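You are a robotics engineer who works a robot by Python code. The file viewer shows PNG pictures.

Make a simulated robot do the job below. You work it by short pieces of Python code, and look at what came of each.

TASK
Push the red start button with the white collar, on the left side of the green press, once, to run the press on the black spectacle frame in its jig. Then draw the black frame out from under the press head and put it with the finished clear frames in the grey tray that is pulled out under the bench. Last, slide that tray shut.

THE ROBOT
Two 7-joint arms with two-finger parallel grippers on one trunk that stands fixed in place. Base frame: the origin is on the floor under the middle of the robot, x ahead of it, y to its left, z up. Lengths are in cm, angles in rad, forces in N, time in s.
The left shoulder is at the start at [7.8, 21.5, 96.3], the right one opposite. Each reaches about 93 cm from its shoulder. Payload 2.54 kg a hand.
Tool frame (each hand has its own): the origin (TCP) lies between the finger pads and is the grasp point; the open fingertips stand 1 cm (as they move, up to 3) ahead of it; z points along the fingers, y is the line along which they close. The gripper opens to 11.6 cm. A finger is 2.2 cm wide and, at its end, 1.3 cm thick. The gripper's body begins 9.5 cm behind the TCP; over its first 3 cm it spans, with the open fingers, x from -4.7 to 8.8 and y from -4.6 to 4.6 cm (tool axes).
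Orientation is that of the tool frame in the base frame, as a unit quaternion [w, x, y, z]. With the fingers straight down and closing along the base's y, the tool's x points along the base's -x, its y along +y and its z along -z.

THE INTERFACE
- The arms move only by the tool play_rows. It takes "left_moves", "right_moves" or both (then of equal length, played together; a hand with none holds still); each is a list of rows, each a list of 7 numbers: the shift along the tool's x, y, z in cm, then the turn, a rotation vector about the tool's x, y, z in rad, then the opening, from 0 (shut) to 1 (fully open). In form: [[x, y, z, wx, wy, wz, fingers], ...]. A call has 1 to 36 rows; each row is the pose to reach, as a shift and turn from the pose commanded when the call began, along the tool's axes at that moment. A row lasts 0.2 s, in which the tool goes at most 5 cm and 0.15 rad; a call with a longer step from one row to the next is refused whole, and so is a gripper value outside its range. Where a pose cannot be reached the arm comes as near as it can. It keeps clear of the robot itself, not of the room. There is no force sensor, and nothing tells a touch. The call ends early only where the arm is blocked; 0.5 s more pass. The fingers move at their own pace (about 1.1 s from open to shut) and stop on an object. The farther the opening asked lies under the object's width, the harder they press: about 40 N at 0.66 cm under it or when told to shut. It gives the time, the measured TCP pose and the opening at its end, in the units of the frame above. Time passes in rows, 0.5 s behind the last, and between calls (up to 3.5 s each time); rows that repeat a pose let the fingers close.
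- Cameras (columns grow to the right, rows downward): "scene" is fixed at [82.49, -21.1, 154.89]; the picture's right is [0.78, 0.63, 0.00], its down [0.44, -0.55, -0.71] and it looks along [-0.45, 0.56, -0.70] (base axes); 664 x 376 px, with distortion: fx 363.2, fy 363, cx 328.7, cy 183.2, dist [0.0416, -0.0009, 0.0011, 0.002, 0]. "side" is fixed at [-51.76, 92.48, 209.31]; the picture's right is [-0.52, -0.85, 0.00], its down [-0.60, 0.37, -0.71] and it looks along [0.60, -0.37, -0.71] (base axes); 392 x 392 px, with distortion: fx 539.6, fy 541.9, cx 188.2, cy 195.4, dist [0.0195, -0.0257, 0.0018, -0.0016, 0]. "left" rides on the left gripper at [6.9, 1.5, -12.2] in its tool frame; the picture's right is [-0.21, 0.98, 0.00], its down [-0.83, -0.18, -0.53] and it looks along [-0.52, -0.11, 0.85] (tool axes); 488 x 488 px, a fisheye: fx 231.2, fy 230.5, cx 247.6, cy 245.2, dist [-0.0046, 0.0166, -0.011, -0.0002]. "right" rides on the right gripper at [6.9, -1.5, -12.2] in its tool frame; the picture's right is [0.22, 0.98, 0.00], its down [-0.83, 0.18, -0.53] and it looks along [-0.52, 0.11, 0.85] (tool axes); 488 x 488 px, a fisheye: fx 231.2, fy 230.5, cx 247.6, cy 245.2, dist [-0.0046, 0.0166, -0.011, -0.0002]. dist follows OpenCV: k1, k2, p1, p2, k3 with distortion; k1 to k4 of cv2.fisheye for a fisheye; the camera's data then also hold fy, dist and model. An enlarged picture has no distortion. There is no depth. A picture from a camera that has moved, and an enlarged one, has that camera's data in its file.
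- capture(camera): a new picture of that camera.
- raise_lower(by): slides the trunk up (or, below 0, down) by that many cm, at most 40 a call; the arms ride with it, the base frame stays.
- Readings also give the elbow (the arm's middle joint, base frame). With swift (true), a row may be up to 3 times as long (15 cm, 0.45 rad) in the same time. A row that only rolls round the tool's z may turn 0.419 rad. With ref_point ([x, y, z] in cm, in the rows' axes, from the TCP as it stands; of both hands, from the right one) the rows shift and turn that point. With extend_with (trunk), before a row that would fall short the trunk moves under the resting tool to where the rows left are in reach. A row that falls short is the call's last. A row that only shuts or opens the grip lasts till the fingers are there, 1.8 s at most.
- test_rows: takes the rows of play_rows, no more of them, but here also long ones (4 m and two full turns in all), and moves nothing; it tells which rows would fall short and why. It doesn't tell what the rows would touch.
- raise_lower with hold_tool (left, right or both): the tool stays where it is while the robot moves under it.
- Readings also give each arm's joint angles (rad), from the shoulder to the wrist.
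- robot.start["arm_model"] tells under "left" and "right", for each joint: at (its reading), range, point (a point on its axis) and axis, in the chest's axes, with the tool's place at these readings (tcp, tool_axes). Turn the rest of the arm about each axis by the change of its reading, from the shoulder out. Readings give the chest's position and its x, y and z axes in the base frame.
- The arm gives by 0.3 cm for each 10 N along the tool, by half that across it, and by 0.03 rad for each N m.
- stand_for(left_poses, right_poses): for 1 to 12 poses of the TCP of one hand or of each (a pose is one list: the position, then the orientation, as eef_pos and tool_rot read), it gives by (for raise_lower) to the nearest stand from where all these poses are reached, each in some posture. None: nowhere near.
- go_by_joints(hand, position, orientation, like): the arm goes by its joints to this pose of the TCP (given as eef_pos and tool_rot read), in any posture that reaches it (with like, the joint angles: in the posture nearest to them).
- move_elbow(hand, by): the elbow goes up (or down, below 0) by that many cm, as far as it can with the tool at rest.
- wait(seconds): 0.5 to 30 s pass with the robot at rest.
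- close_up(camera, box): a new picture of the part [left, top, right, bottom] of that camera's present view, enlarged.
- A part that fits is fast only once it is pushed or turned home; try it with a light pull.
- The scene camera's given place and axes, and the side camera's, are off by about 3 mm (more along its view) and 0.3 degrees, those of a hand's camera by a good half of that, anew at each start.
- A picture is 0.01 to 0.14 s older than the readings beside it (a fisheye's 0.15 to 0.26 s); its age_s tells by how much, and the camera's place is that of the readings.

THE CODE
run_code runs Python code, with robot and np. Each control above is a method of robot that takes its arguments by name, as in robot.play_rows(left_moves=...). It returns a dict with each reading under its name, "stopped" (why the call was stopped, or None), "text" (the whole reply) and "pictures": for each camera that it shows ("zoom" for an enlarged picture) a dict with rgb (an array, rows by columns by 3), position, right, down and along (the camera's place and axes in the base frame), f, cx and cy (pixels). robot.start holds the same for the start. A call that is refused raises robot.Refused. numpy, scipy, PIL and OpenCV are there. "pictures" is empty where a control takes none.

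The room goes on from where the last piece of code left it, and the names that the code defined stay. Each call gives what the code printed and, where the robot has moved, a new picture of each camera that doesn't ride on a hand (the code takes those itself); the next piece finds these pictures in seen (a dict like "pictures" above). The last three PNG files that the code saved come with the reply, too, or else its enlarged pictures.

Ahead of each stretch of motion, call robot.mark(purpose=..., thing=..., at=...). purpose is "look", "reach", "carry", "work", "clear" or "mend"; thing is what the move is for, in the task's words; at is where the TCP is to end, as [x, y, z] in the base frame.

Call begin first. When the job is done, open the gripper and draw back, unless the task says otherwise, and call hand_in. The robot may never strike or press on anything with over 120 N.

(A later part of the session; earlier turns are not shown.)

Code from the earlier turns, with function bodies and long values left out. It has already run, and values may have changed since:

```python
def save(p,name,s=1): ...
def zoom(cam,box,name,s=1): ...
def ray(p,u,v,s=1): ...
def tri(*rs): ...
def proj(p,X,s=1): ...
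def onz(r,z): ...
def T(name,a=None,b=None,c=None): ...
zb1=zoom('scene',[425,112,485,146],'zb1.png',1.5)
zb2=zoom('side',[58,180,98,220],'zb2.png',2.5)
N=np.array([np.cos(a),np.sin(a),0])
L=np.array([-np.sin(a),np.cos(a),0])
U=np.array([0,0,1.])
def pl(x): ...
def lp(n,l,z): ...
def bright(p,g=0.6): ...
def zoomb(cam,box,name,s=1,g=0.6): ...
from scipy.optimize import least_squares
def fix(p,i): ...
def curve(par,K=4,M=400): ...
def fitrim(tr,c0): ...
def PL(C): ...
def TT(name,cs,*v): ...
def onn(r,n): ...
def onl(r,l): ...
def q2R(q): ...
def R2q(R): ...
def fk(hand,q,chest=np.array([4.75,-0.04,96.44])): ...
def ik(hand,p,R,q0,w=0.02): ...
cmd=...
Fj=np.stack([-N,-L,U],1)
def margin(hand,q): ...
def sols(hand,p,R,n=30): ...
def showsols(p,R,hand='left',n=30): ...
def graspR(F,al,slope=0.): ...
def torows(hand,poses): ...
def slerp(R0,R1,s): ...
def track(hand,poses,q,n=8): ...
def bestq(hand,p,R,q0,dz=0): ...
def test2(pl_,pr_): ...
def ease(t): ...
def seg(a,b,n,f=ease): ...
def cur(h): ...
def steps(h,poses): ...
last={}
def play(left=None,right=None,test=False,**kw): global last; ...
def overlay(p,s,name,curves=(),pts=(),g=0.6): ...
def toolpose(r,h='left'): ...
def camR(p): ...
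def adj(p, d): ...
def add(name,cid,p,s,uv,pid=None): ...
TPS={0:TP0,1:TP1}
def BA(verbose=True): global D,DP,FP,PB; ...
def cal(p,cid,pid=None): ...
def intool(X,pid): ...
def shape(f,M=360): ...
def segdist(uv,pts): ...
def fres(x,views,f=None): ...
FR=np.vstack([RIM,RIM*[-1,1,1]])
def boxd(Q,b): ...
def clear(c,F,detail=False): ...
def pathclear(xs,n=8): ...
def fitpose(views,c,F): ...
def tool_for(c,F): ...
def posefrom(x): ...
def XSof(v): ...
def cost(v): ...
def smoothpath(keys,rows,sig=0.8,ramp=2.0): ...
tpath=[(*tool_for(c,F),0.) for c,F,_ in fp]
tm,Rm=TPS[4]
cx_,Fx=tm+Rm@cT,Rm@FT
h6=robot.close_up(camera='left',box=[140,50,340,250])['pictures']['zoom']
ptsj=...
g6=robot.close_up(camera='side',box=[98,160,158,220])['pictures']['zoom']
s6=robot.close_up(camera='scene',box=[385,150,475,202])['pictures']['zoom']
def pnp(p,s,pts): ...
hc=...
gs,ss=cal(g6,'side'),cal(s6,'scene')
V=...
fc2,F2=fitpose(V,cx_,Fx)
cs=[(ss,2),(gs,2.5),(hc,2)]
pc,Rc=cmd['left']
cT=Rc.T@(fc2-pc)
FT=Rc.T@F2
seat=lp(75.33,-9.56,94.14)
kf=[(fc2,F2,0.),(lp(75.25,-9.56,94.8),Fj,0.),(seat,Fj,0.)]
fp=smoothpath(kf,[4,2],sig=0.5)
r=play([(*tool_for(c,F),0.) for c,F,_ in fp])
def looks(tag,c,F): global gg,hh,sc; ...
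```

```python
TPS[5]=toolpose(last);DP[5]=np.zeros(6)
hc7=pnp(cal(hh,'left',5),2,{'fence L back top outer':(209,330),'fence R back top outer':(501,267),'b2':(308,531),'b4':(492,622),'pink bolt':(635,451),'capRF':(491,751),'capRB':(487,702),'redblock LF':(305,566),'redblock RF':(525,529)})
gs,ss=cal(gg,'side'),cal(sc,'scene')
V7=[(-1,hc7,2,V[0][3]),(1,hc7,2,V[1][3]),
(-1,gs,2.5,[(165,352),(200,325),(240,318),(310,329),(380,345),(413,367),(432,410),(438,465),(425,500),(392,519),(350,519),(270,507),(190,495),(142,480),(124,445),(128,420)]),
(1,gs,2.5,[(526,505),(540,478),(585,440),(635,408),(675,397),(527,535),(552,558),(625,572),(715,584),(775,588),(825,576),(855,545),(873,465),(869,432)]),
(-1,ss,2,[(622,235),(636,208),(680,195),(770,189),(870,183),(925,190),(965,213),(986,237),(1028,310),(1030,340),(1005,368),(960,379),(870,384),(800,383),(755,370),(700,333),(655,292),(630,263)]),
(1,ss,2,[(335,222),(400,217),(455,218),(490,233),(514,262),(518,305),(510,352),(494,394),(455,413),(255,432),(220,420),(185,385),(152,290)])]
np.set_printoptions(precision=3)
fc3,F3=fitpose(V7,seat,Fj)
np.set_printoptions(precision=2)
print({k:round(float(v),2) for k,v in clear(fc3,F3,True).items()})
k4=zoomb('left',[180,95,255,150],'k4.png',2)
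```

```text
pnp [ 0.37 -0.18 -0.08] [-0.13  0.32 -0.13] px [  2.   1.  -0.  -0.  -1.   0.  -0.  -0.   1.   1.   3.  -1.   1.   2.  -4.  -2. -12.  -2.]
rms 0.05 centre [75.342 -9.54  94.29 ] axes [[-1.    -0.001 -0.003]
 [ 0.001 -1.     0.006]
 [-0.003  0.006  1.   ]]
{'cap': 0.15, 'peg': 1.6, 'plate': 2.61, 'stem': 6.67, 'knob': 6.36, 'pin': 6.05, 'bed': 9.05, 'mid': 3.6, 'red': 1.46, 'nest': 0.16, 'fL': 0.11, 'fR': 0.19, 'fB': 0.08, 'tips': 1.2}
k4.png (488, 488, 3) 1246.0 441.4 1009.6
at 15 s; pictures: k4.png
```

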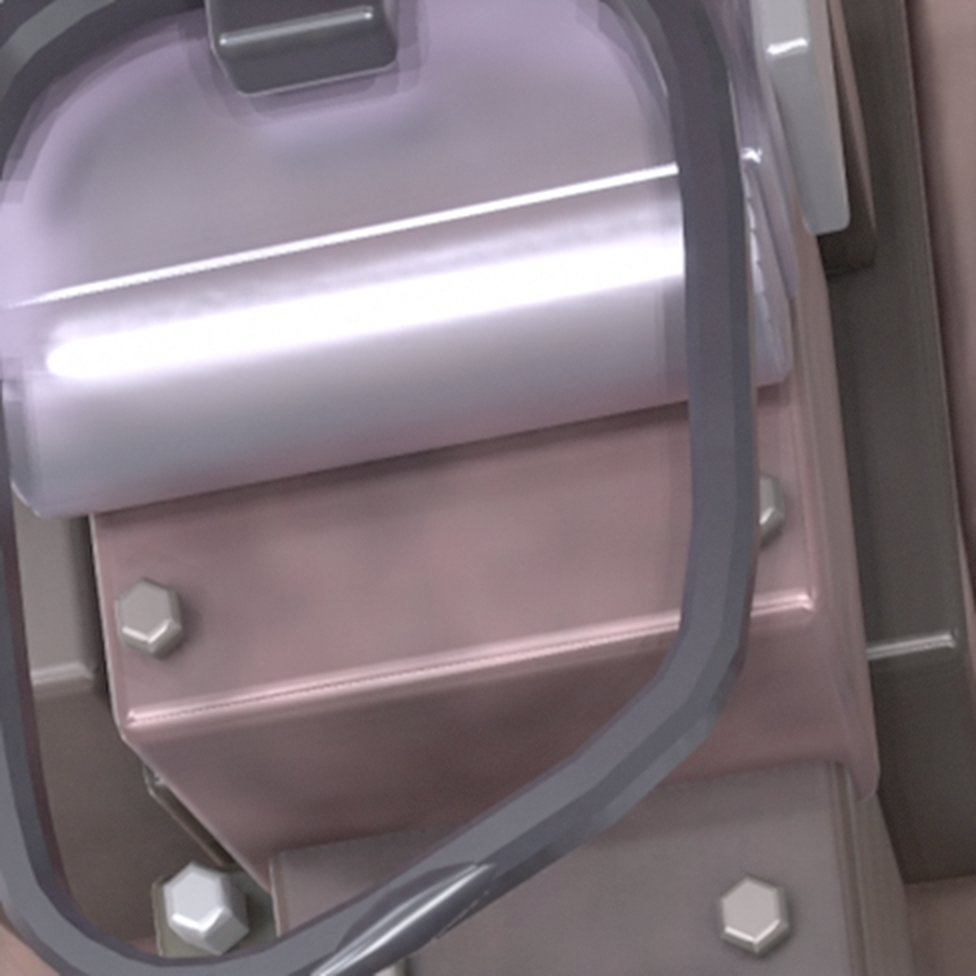

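```python
pc,Rc=cmd['left']
p1=pc-0.13*U-0.03*L
r=play([(p1,Rc,0.),(p1,Rc,0.),(p1,Rc,0.18)])
looks('8',seat,Fj)
```

```text
left max step [0.13 0.  ] rows 3
left at [ 70.03 -11.88  95.59] err [-0.08 -0.08  0.02] rot err 0.0017 width 2.08 q [1.328, -0.29, 0.618, 1.707, 1.934, 1.963, -0.244] elbow [40.91, 12.41, 89.75]
stopped None t 16.1 chest [4.74, -0.04, 96.43]
at 16 s; pictures: scene, side, h8.png, g8.png, s8.png
```

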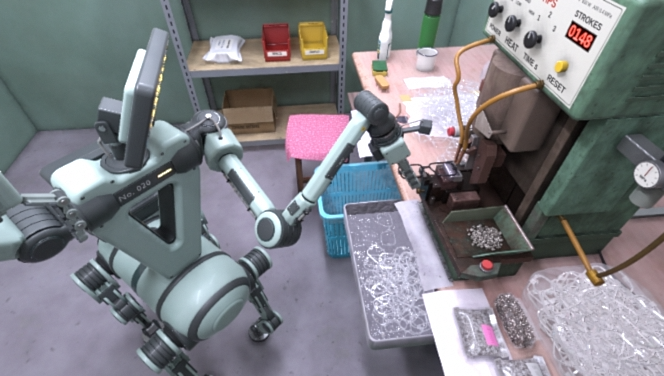

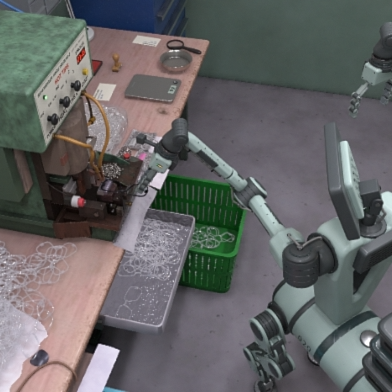

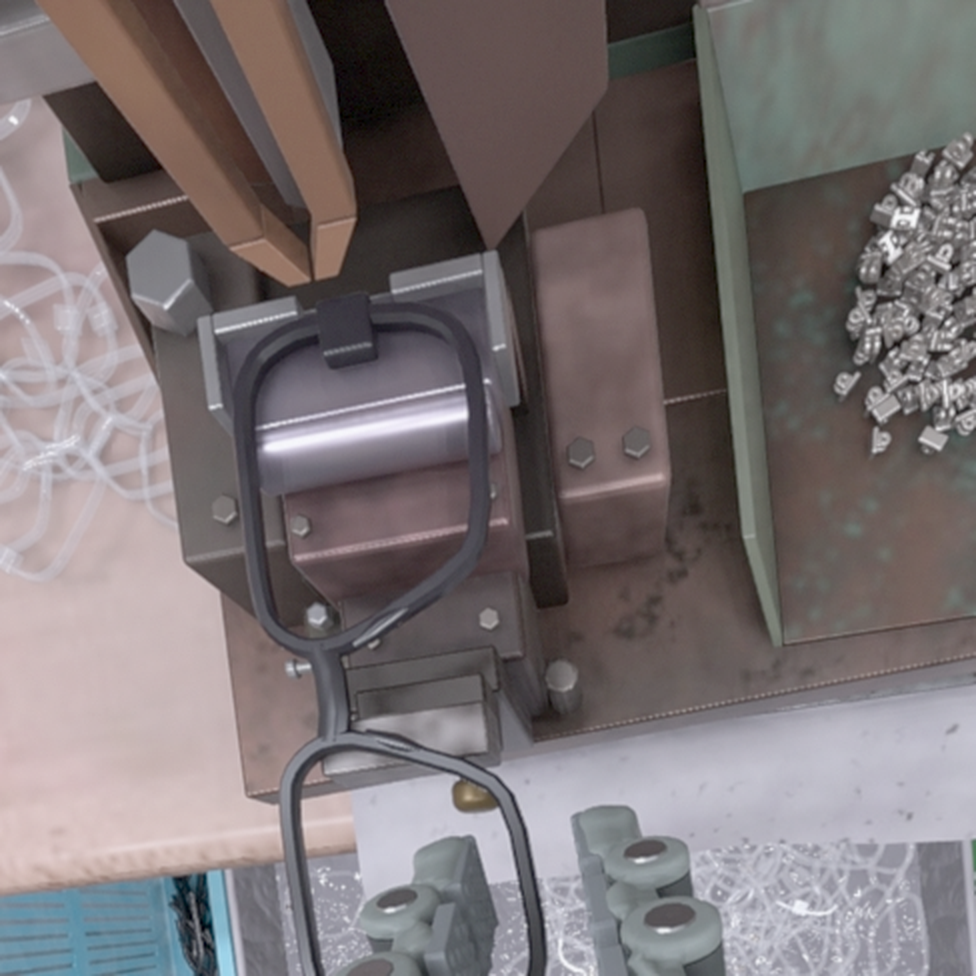

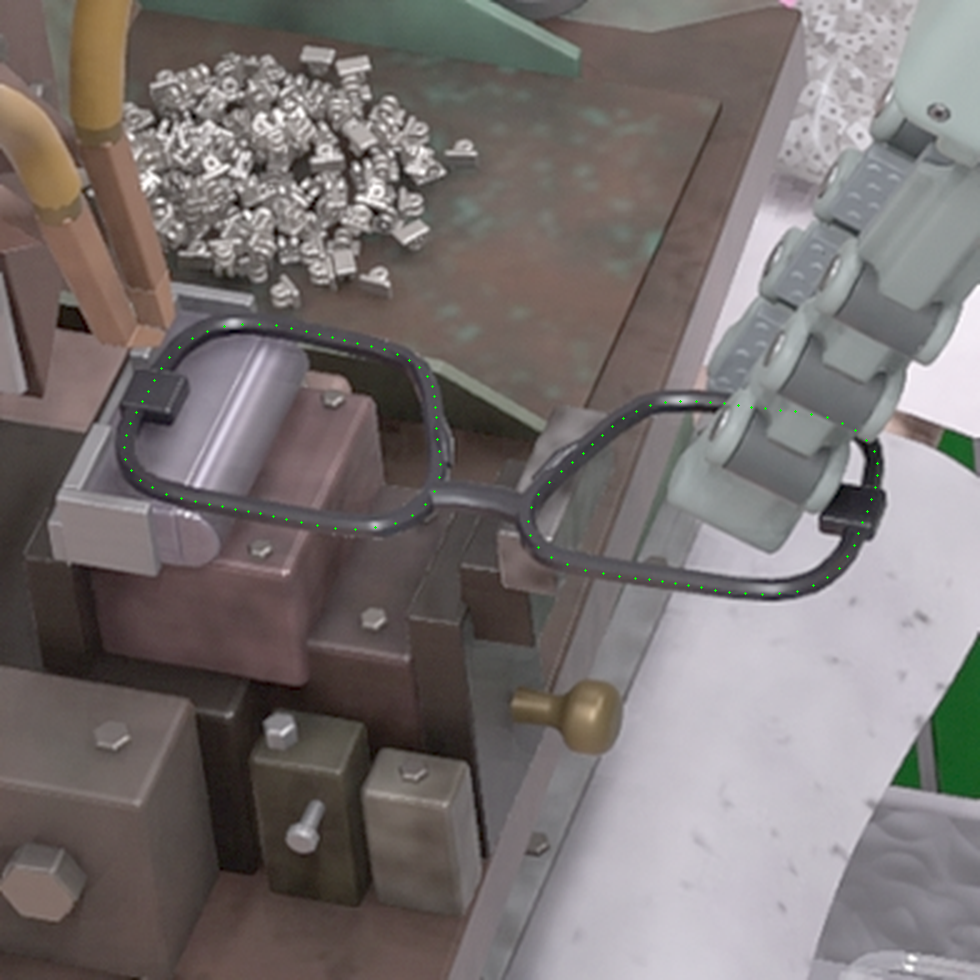

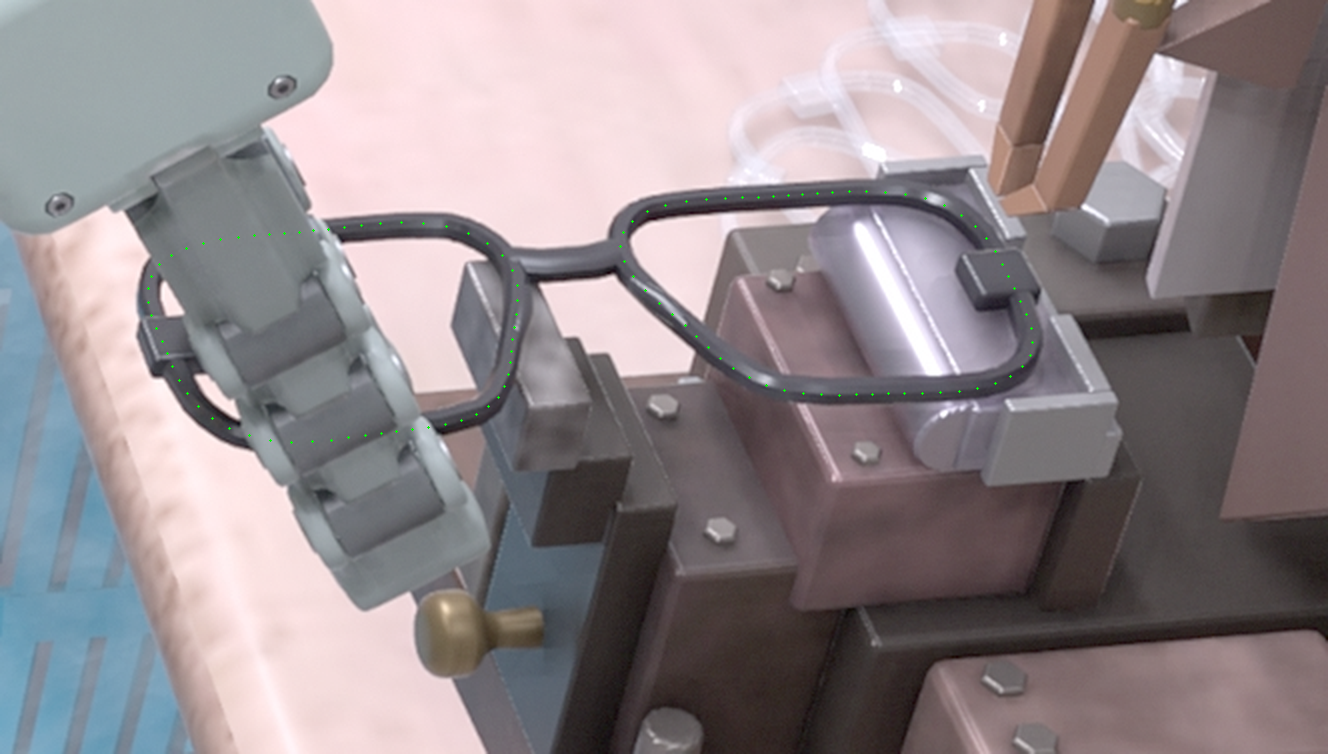

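```python
def circ(c,ax,r,M=90):
    ax=ax/np.linalg.norm(ax);u=np.cross(ax,U);u/=np.linalg.norm(u);v=np.cross(ax,u);t=np.linspace(0,2*np.pi,M,endpoint=False)
    return c+r*(np.outer(np.cos(t),u)+np.outer(np.sin(t),v))
Bc=PB['btn']
Cs=[circ(Bc,N,1.0,40),circ(Bc+1.15*N,N,1.1,40),circ(Bc+1.15*N,N,1.4,40),circ(Bc+3.1*N,N,1.5,40)]
overlay(cal(zb1,'scene'),1.5,'b1.png',Cs,g=1);overlay(cal(zb2,'side'),2.5,'b2.png',Cs,g=1)
tilt=np.radians(20)
zt=np.cos(tilt)*N-np.sin(tilt)*U;Rb=np.stack([np.cross(-L,zt),-L,zt],1)
lead=np.array([0.85,0,2.6])   # leading edge of the shut fingertips
def btn_pose(d): return Bc+d*N-Rb@lead+0.15*U
pc,Rc=cmd['left']
keys=[cur('left'),(pc-3.2*Rc[:,2]+0.3*U,Rc,0.18),(lp(70.5,-6.5,100.5),slerp(Rc,Rb,0.5),0.05),(btn_pose(-5),Rb,0.),(btn_pose(-1.5),Rb,0.)]
pp=smoothpath(keys,[3,3,4,2],sig=0.6)
print([pl(p).round(1).tolist() for p,_,_ in pp])
play(pp+[(btn_pose(0.8),Rb,0.)],test=True)
```

```text
[[70.0, -11.8, 95.8], [69.6, -11.9, 96.6], [69.1, -11.9, 97.6], [68.8, -11.5, 98.6], [69.2, -10.1, 99.3], [69.9, -8.3, 99.9], [70.7, -6.4, 100.2], [72.0, -4.4, 99.7], [73.5, -2.4, 98.8], [74.9, -0.4, 98.0], [76.5, 1.2, 97.4], [78.1, 1.6, 97.2], [79.4, 1.6, 97.2], [79.9, 1.6, 97.2]]
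left max step [2.63 0.12] rows 15
TEST: every row is in reach
at 16 s; pictures: scene, side, b1.png, b2.png
```

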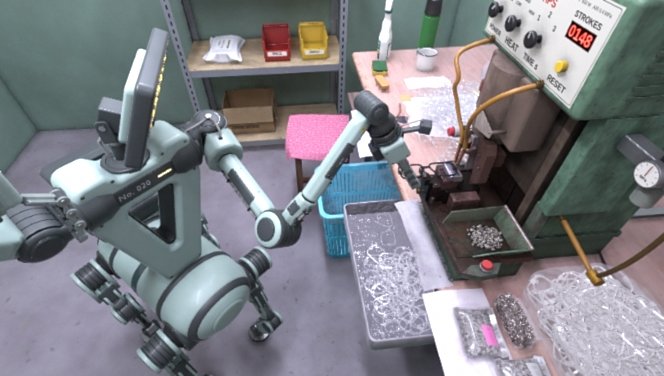

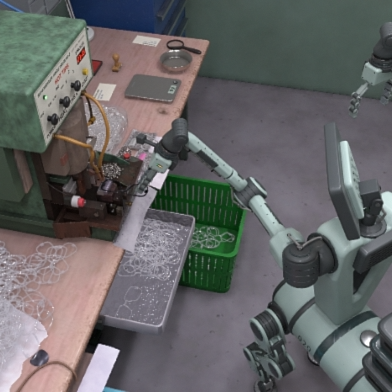

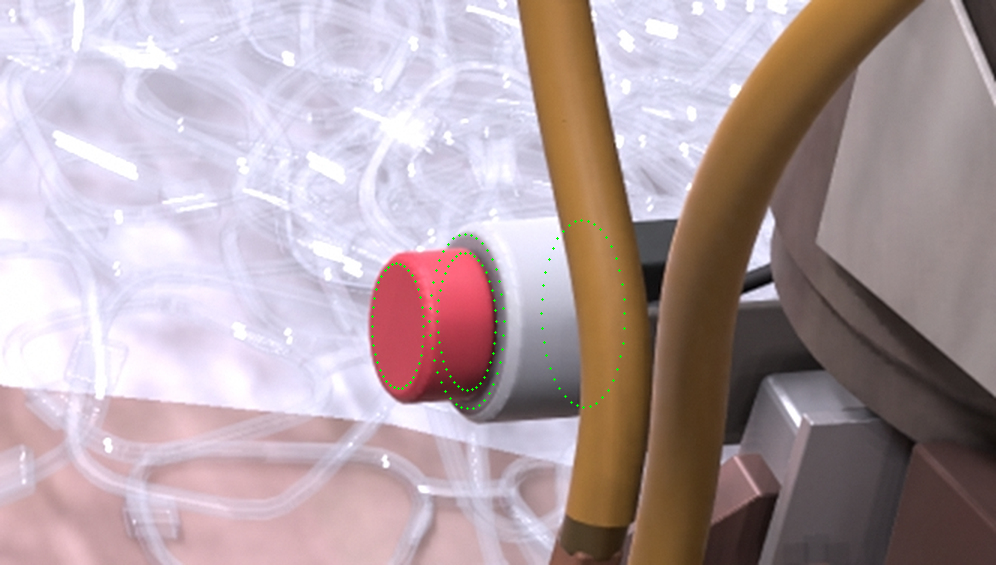

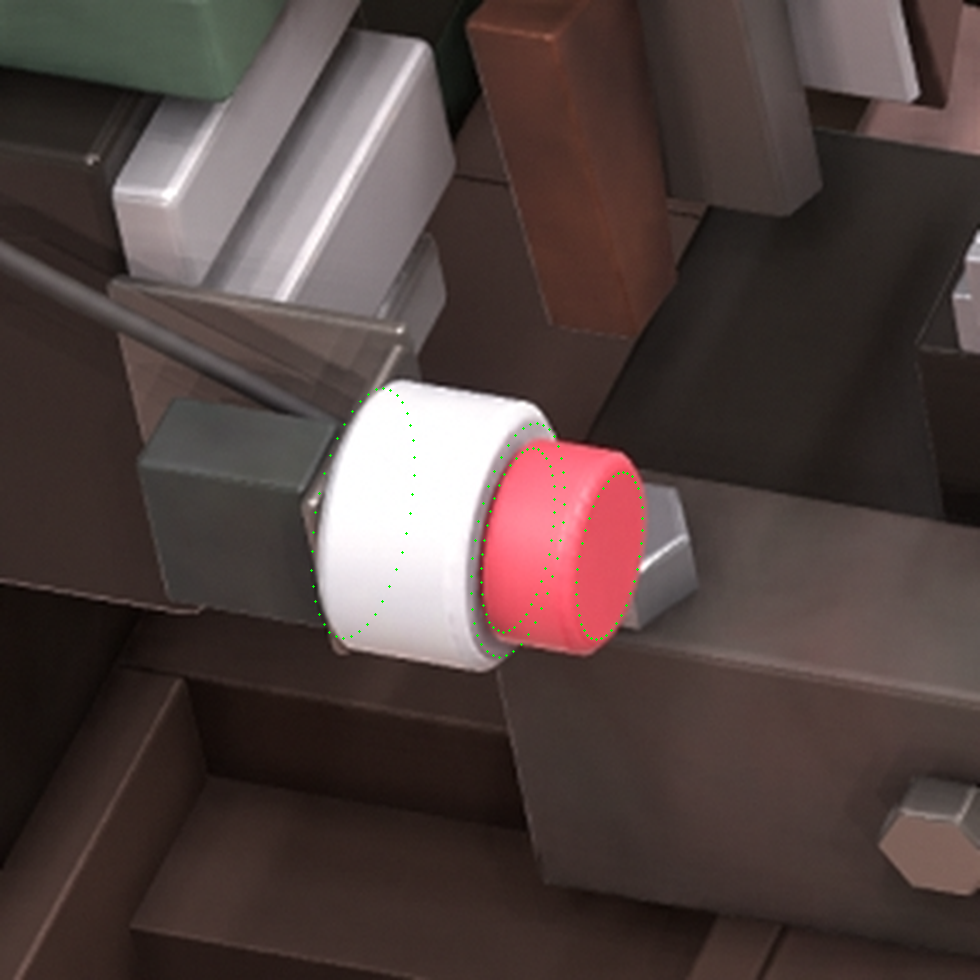

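```python
robot.mark(purpose='reach',thing='red start button with the white collar',at=[float(v) for v in btn_pose(0)])
r=play(pp)
TPS[6]=toolpose(r);DP[6]=np.zeros(6)
h9=zoomb('left',[190,130,310,250],'h9.png',2,0.8)
g9=robot.close_up(camera='side',box=[64,182,104,222])['pictures']['zoom']
pc,Rc=cmd['left']
overlay(cal(g9,'side'),2.5,'g9.png',[Cs[0]],[pc+Rc@[x,y,2.6] for x in(-1.1,1.1) for y in(-1.3,0,1.3)],g=0.8)
s9=robot.close_up(camera='scene',box=[385,105,505,195])['pictures']['zoom']
overlay(cal(s9,'scene'),2,'s9.png',[Cs[0],seat+FR[::6]@Fj.T],[pc+Rc@[x,y,2.6] for x in(-1.1,1.1) for y in(-1.3,0,1.3)],g=0.8)
```

```text
left max step [2.63 0.12] rows 14
left at [80.02  1.75 97.17] err [ 0.15  0.12 -0.03] rot err 0.0042 width 0.0 q [1.059, -0.124, 0.787, 2.059, 2.595, 1.389, -0.541] elbow [38.95, 18.83, 80.56]
stopped None t 19.1 chest [4.75, -0.04, 96.45]
h9.png (488, 488, 3) 837.1 233.7 469.8
at 19 s; pictures: scene, side, h9.png, g9.png, s9.png
```

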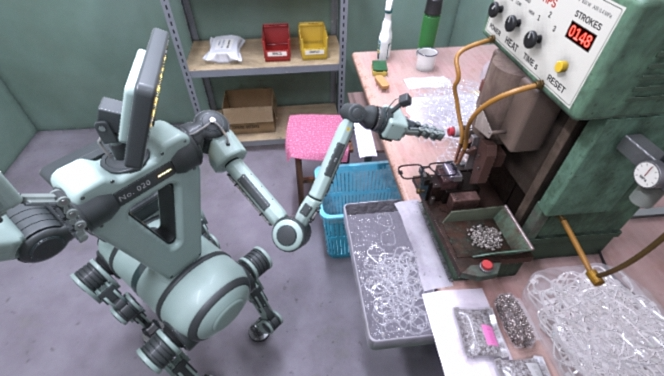

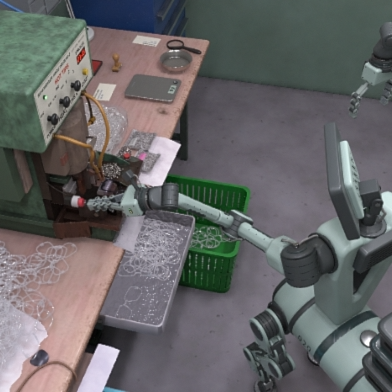

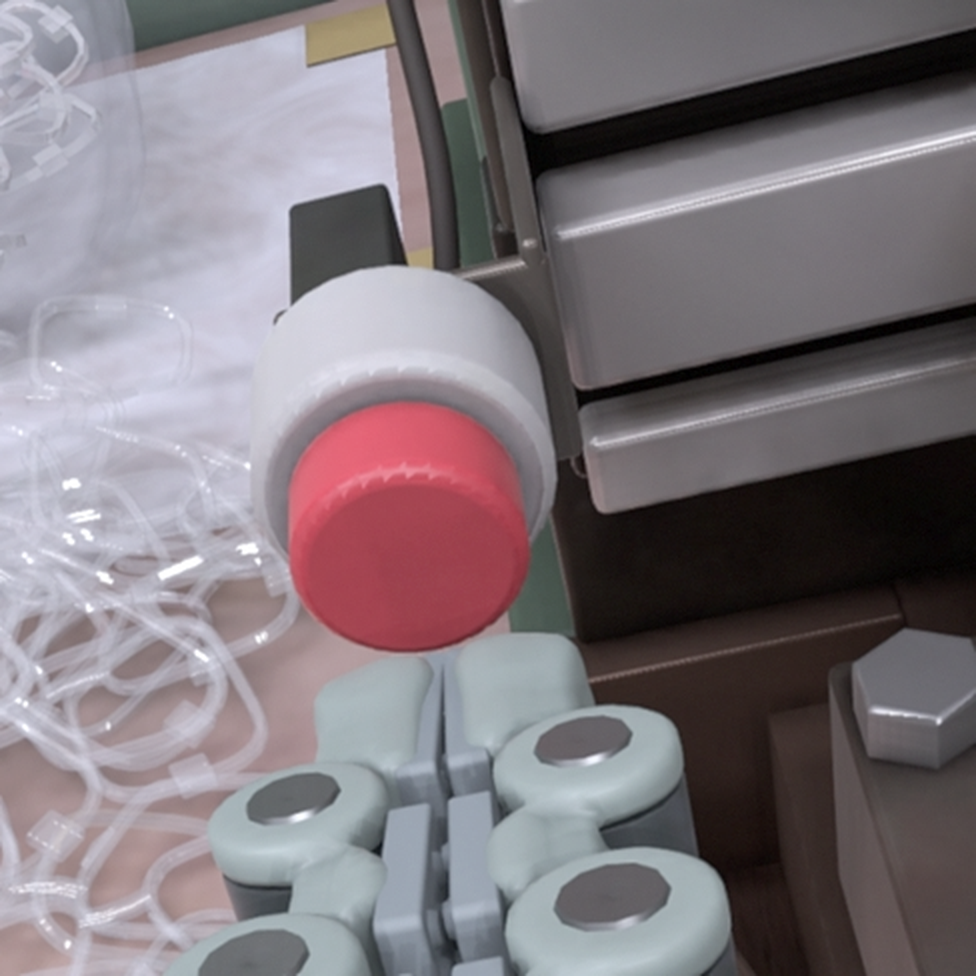

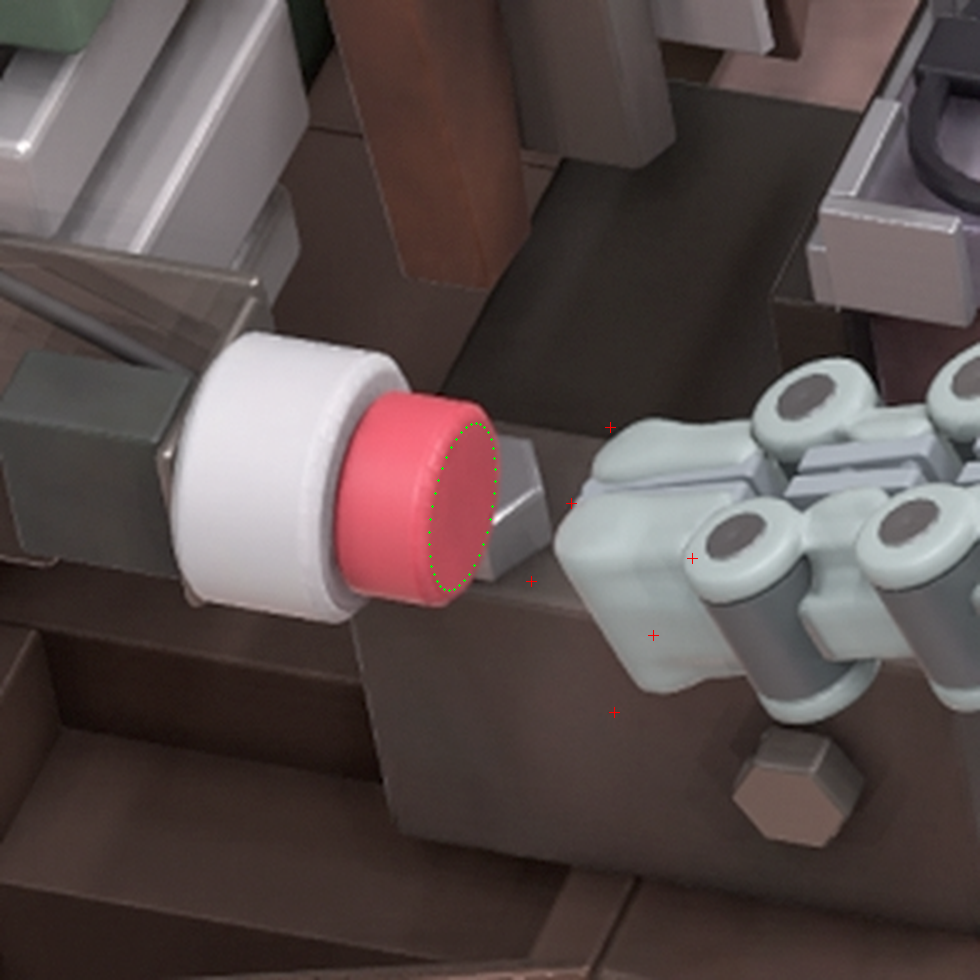

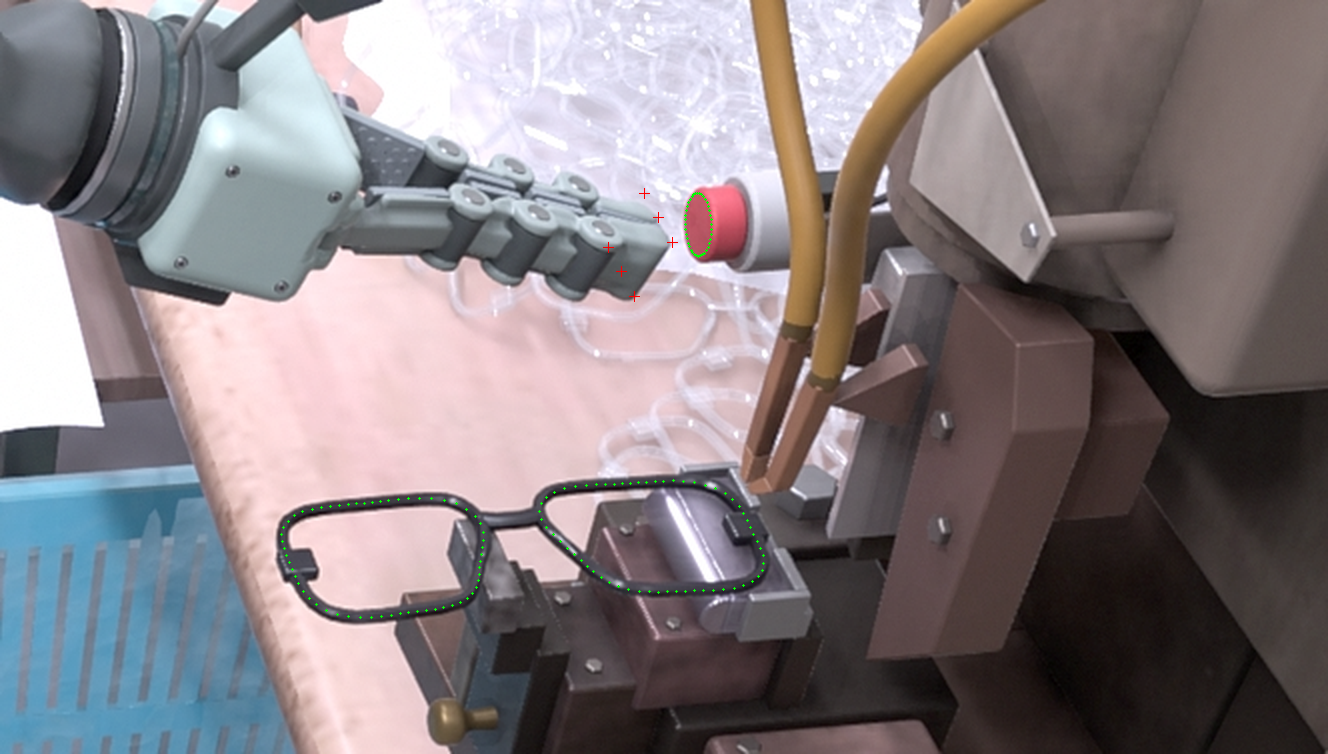

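```python
robot.mark(purpose='work',thing='red start button with the white collar',at=[float(v) for v in btn_pose(1.0)])
ds=[-1.1,-0.4,0.2,0.7,1.0,1.0,1.0,0.4,-0.8,-2.0,-2.5]
r=play([(btn_pose(d),Rb,0.) for d in ds])
a1=zoomb('scene',[385,105,505,195],'a1.png',1.5,0.8)
a2=zoomb('scene',[480,0,640,110],'a2.png',1,1)
a3=zoomb('side',[70,150,140,220],'a3.png',2,0.8)
```

```text
left max step [1.2 0. ] rows 11
left at [78.64  1.62 97.18] err [-0.24 -0.01 -0.02] rot err 0.0073 width 0.0 q [1.051, -0.143, 0.777, 2.1, 2.587, 1.408, -0.548] elbow [38.67, 17.64, 80.21]
stopped None t 21.7 chest [4.75, -0.04, 96.45]
a1.png (377, 664, 3) 1524.3 -151.2 327.4
a2.png (377, 664, 3) 1253.4 -443.4 622.2
a3.png (392, 392, 3) 3029.8 662.2 254.2
at 22 s; pictures: scene, side, a1.png, a2.png, a3.png
```

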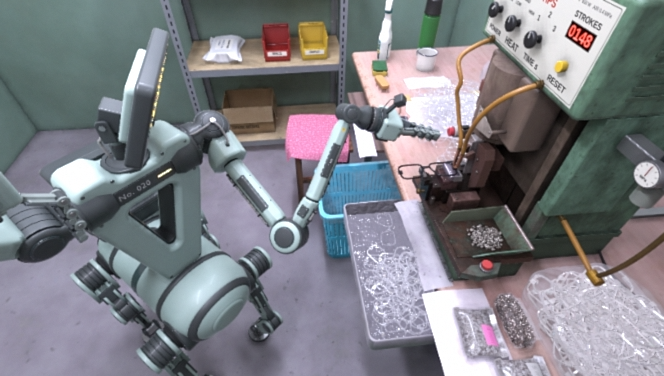

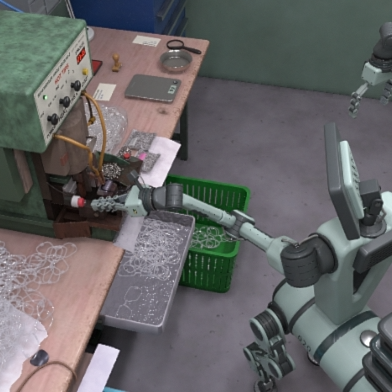

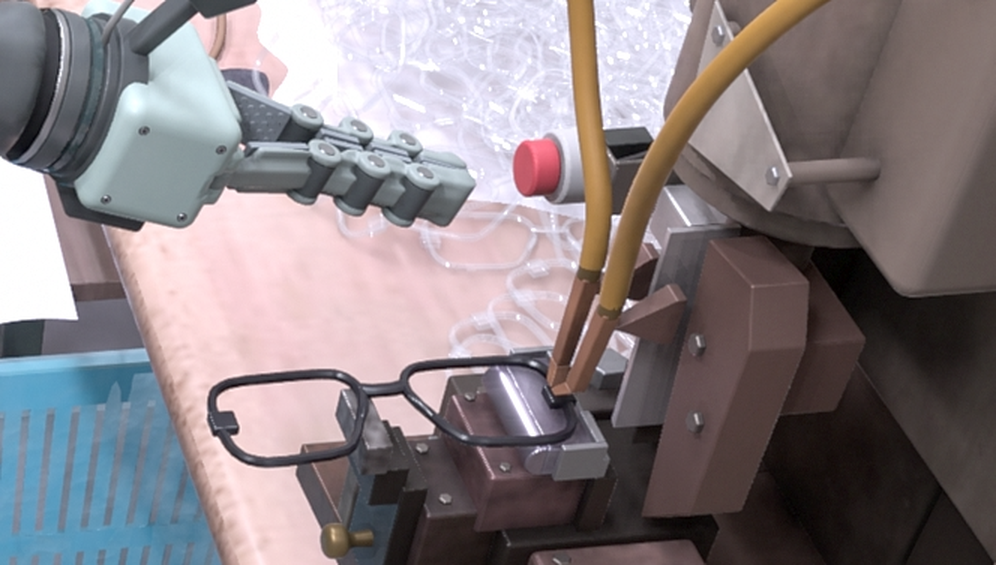

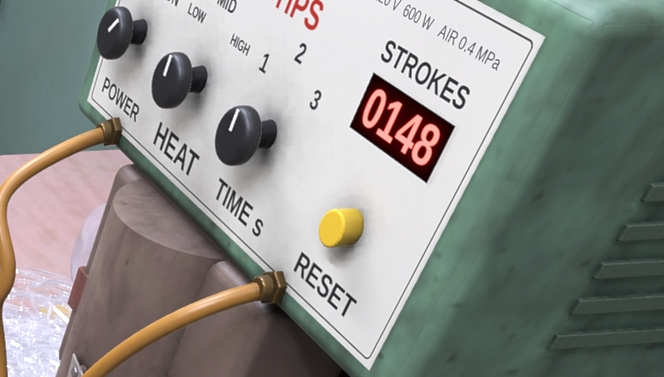

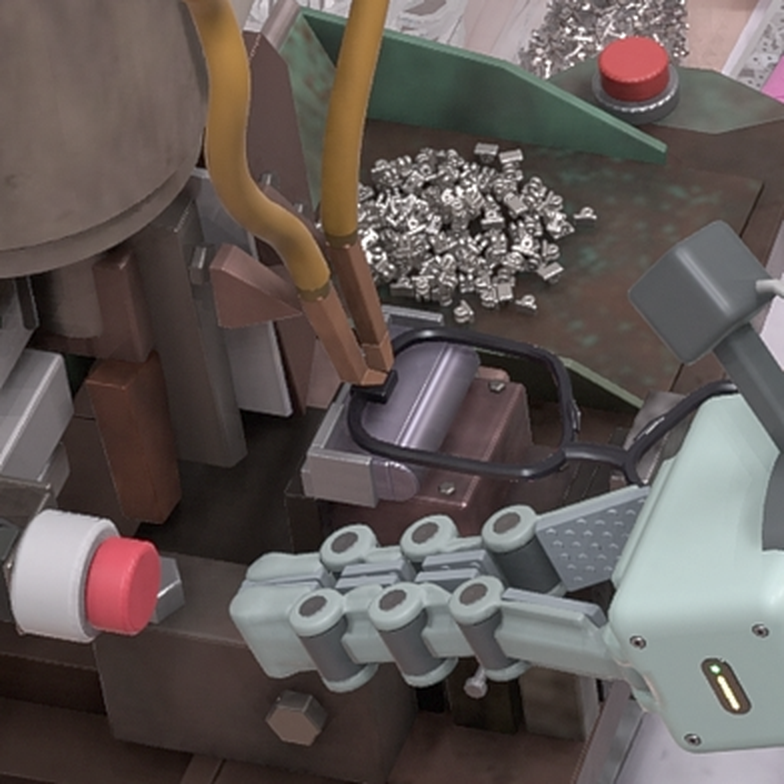

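```python
a2=zoomb('scene',[480,0,640,110],'a2.png',1,1)
a1=robot.close_up(camera='scene',box=[390,150,475,199])
print(a1['text'][:300]);a1=a1['pictures']['zoom']
overlay(cal(a1,'scene'),2,'a1.png',[seat+FR[::6]@Fj.T])
a3=zoomb('side',[90,165,140,215],'a3.png',2,0.8)
```

```text
a2.png (377, 664, 3) 1253.4 -443.4 622.2
7.70 times; it has an f, cx and cy of its own
a3.png (392, 392, 3) 4239.6 770.1 238.3
at 22 s; pictures: a2.png, a1.png, a3.png
```

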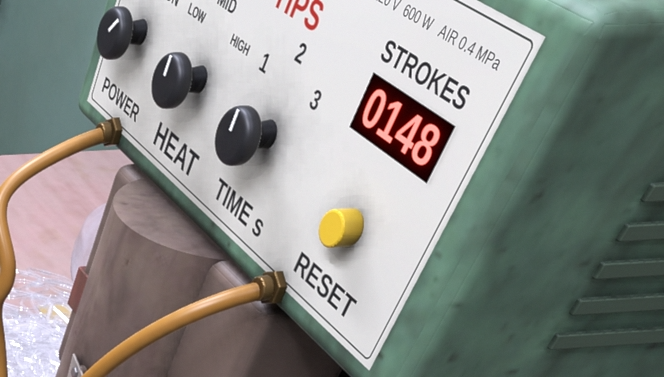

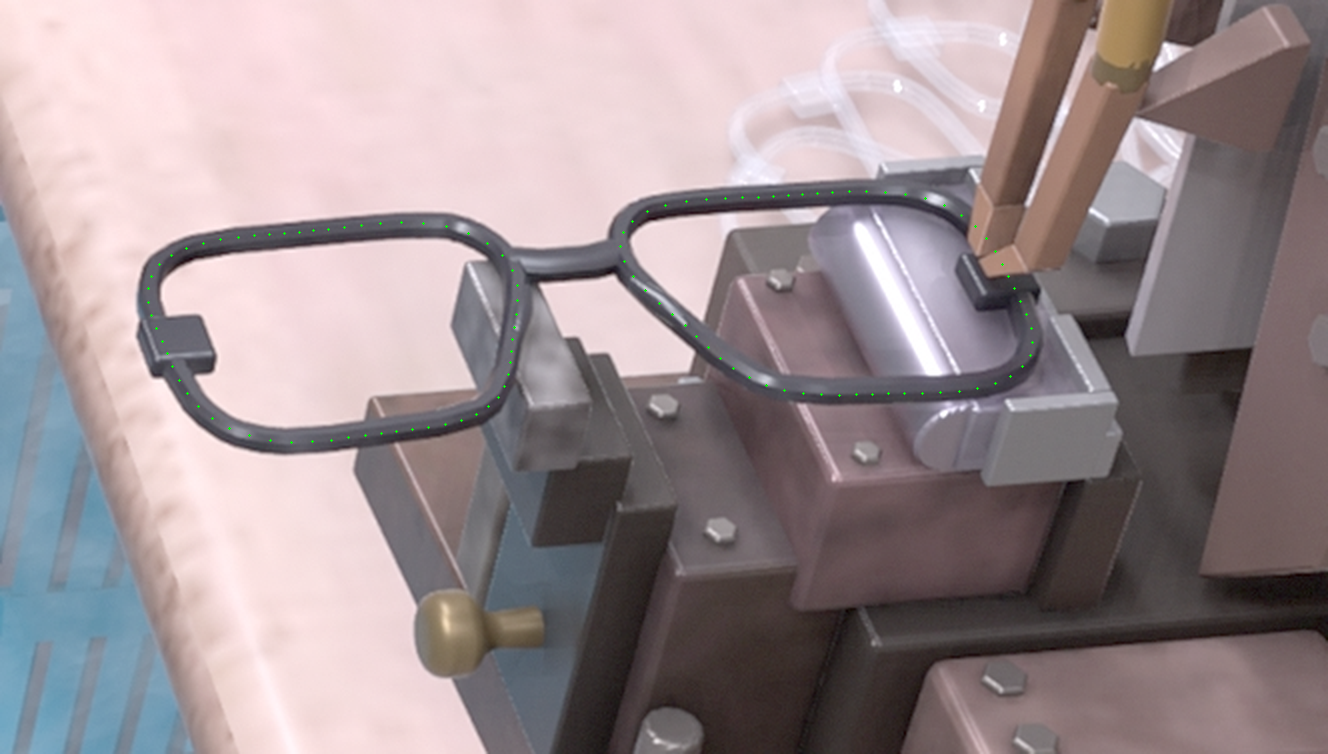

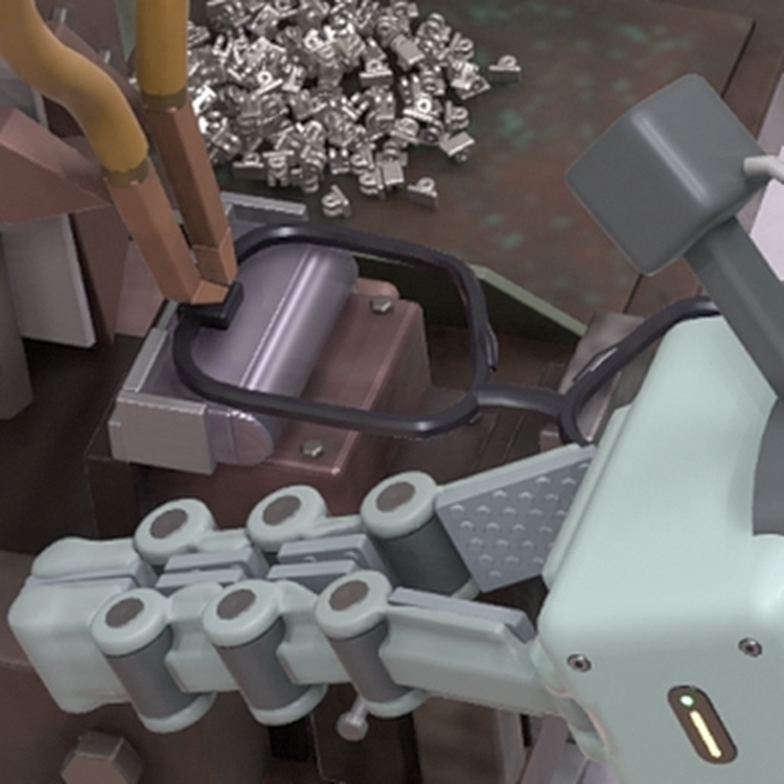

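```python
r=robot.wait(seconds=2);print(r['time_s'])
a2=zoomb('scene',[480,0,640,110],'a2.png',1,1)
a1=robot.close_up(camera='scene',box=[390,150,475,199])['pictures']['zoom']
overlay(cal(a1,'scene'),2,'a1.png',[seat+FR[::6]@Fj.T])
a4=zoomb('scene',[330,190,460,360],'a4.png',2,0.9)
```

```text
23.7
a2.png (377, 664, 3) 1253.4 -443.4 622.2
a4.png (377, 664, 3) 813.2 184.8 -15.1
at 24 s; pictures: scene, side, a2.png, a1.png, a4.png
```

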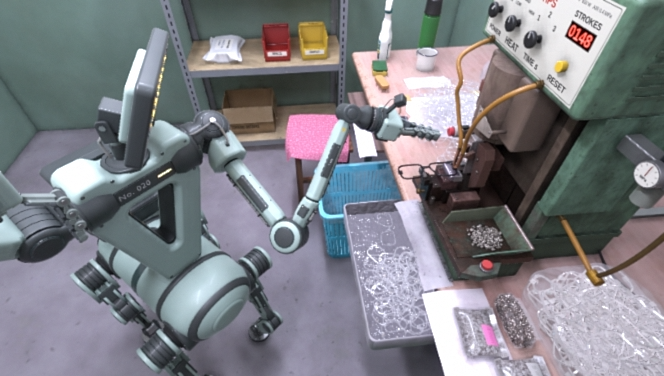

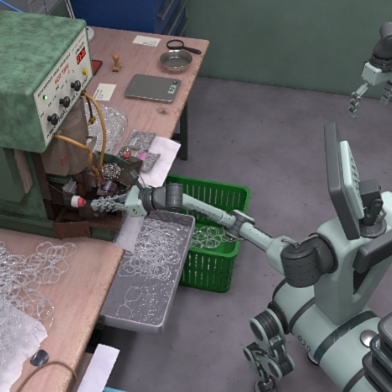

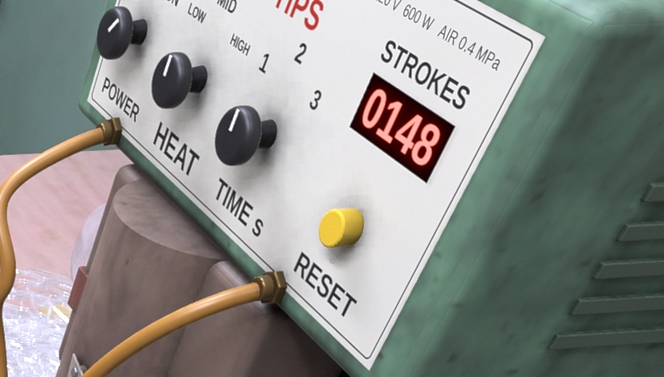

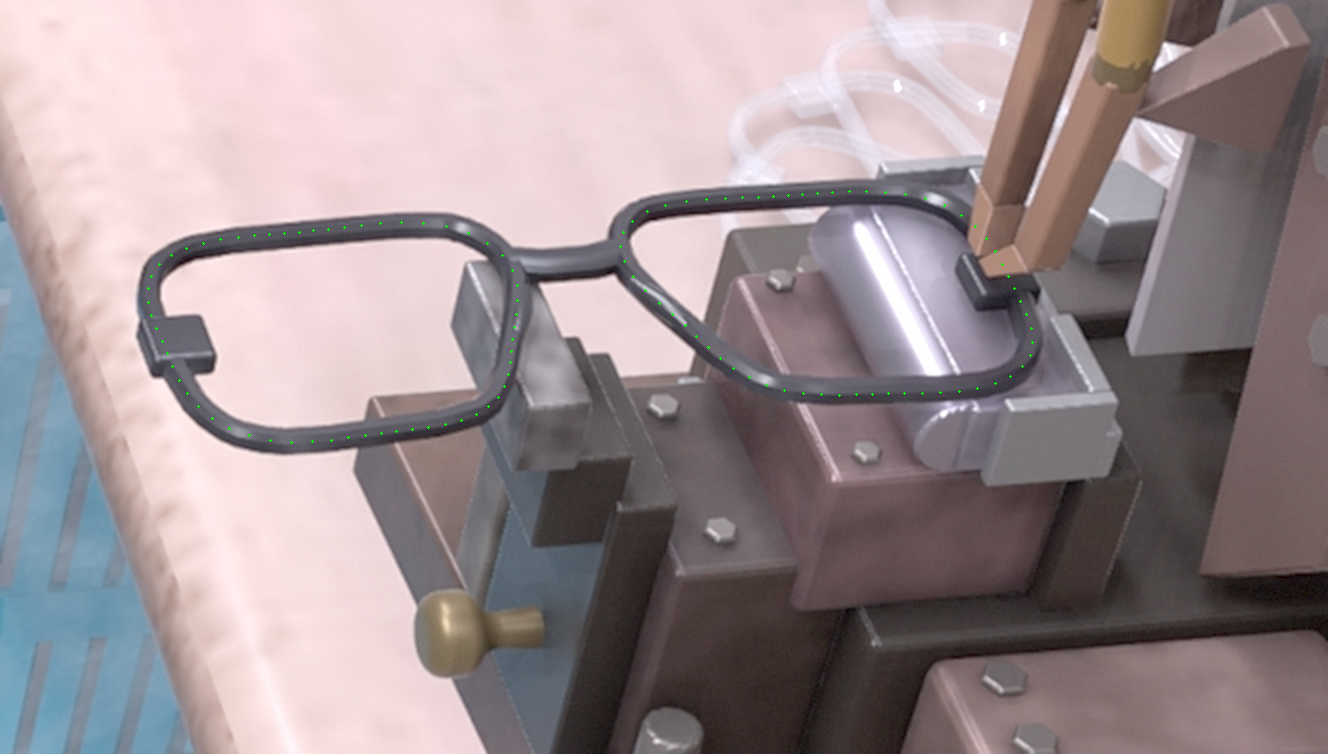

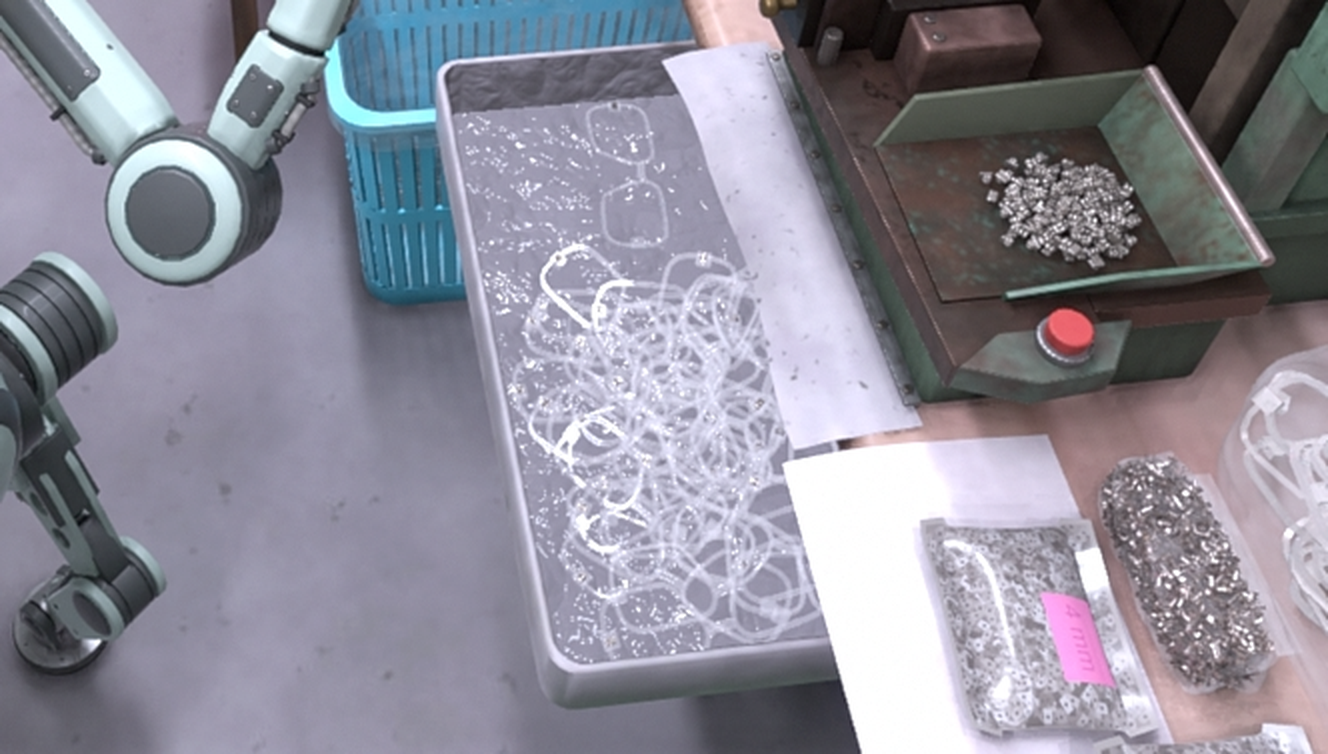

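```python
r=robot.wait(seconds=2);print(r['time_s'])
a2=zoomb('scene',[480,0,640,110],'a2.png',1,1)
a1=robot.close_up(camera='scene',box=[390,150,475,199])['pictures']['zoom']
overlay(cal(a1,'scene'),2,'a1.png',[seat+FR[::6]@Fj.T])
a5=zoomb('side',[80,205,210,345],'a5.png',2.5,0.8)
```

```text
25.7
a2.png (377, 664, 3) 1253.4 -443.4 622.2
a5.png (392, 392, 3) 1521.2 317.4 -27.0
at 26 s; pictures: scene, side, a2.png, a1.png, a5.png
```

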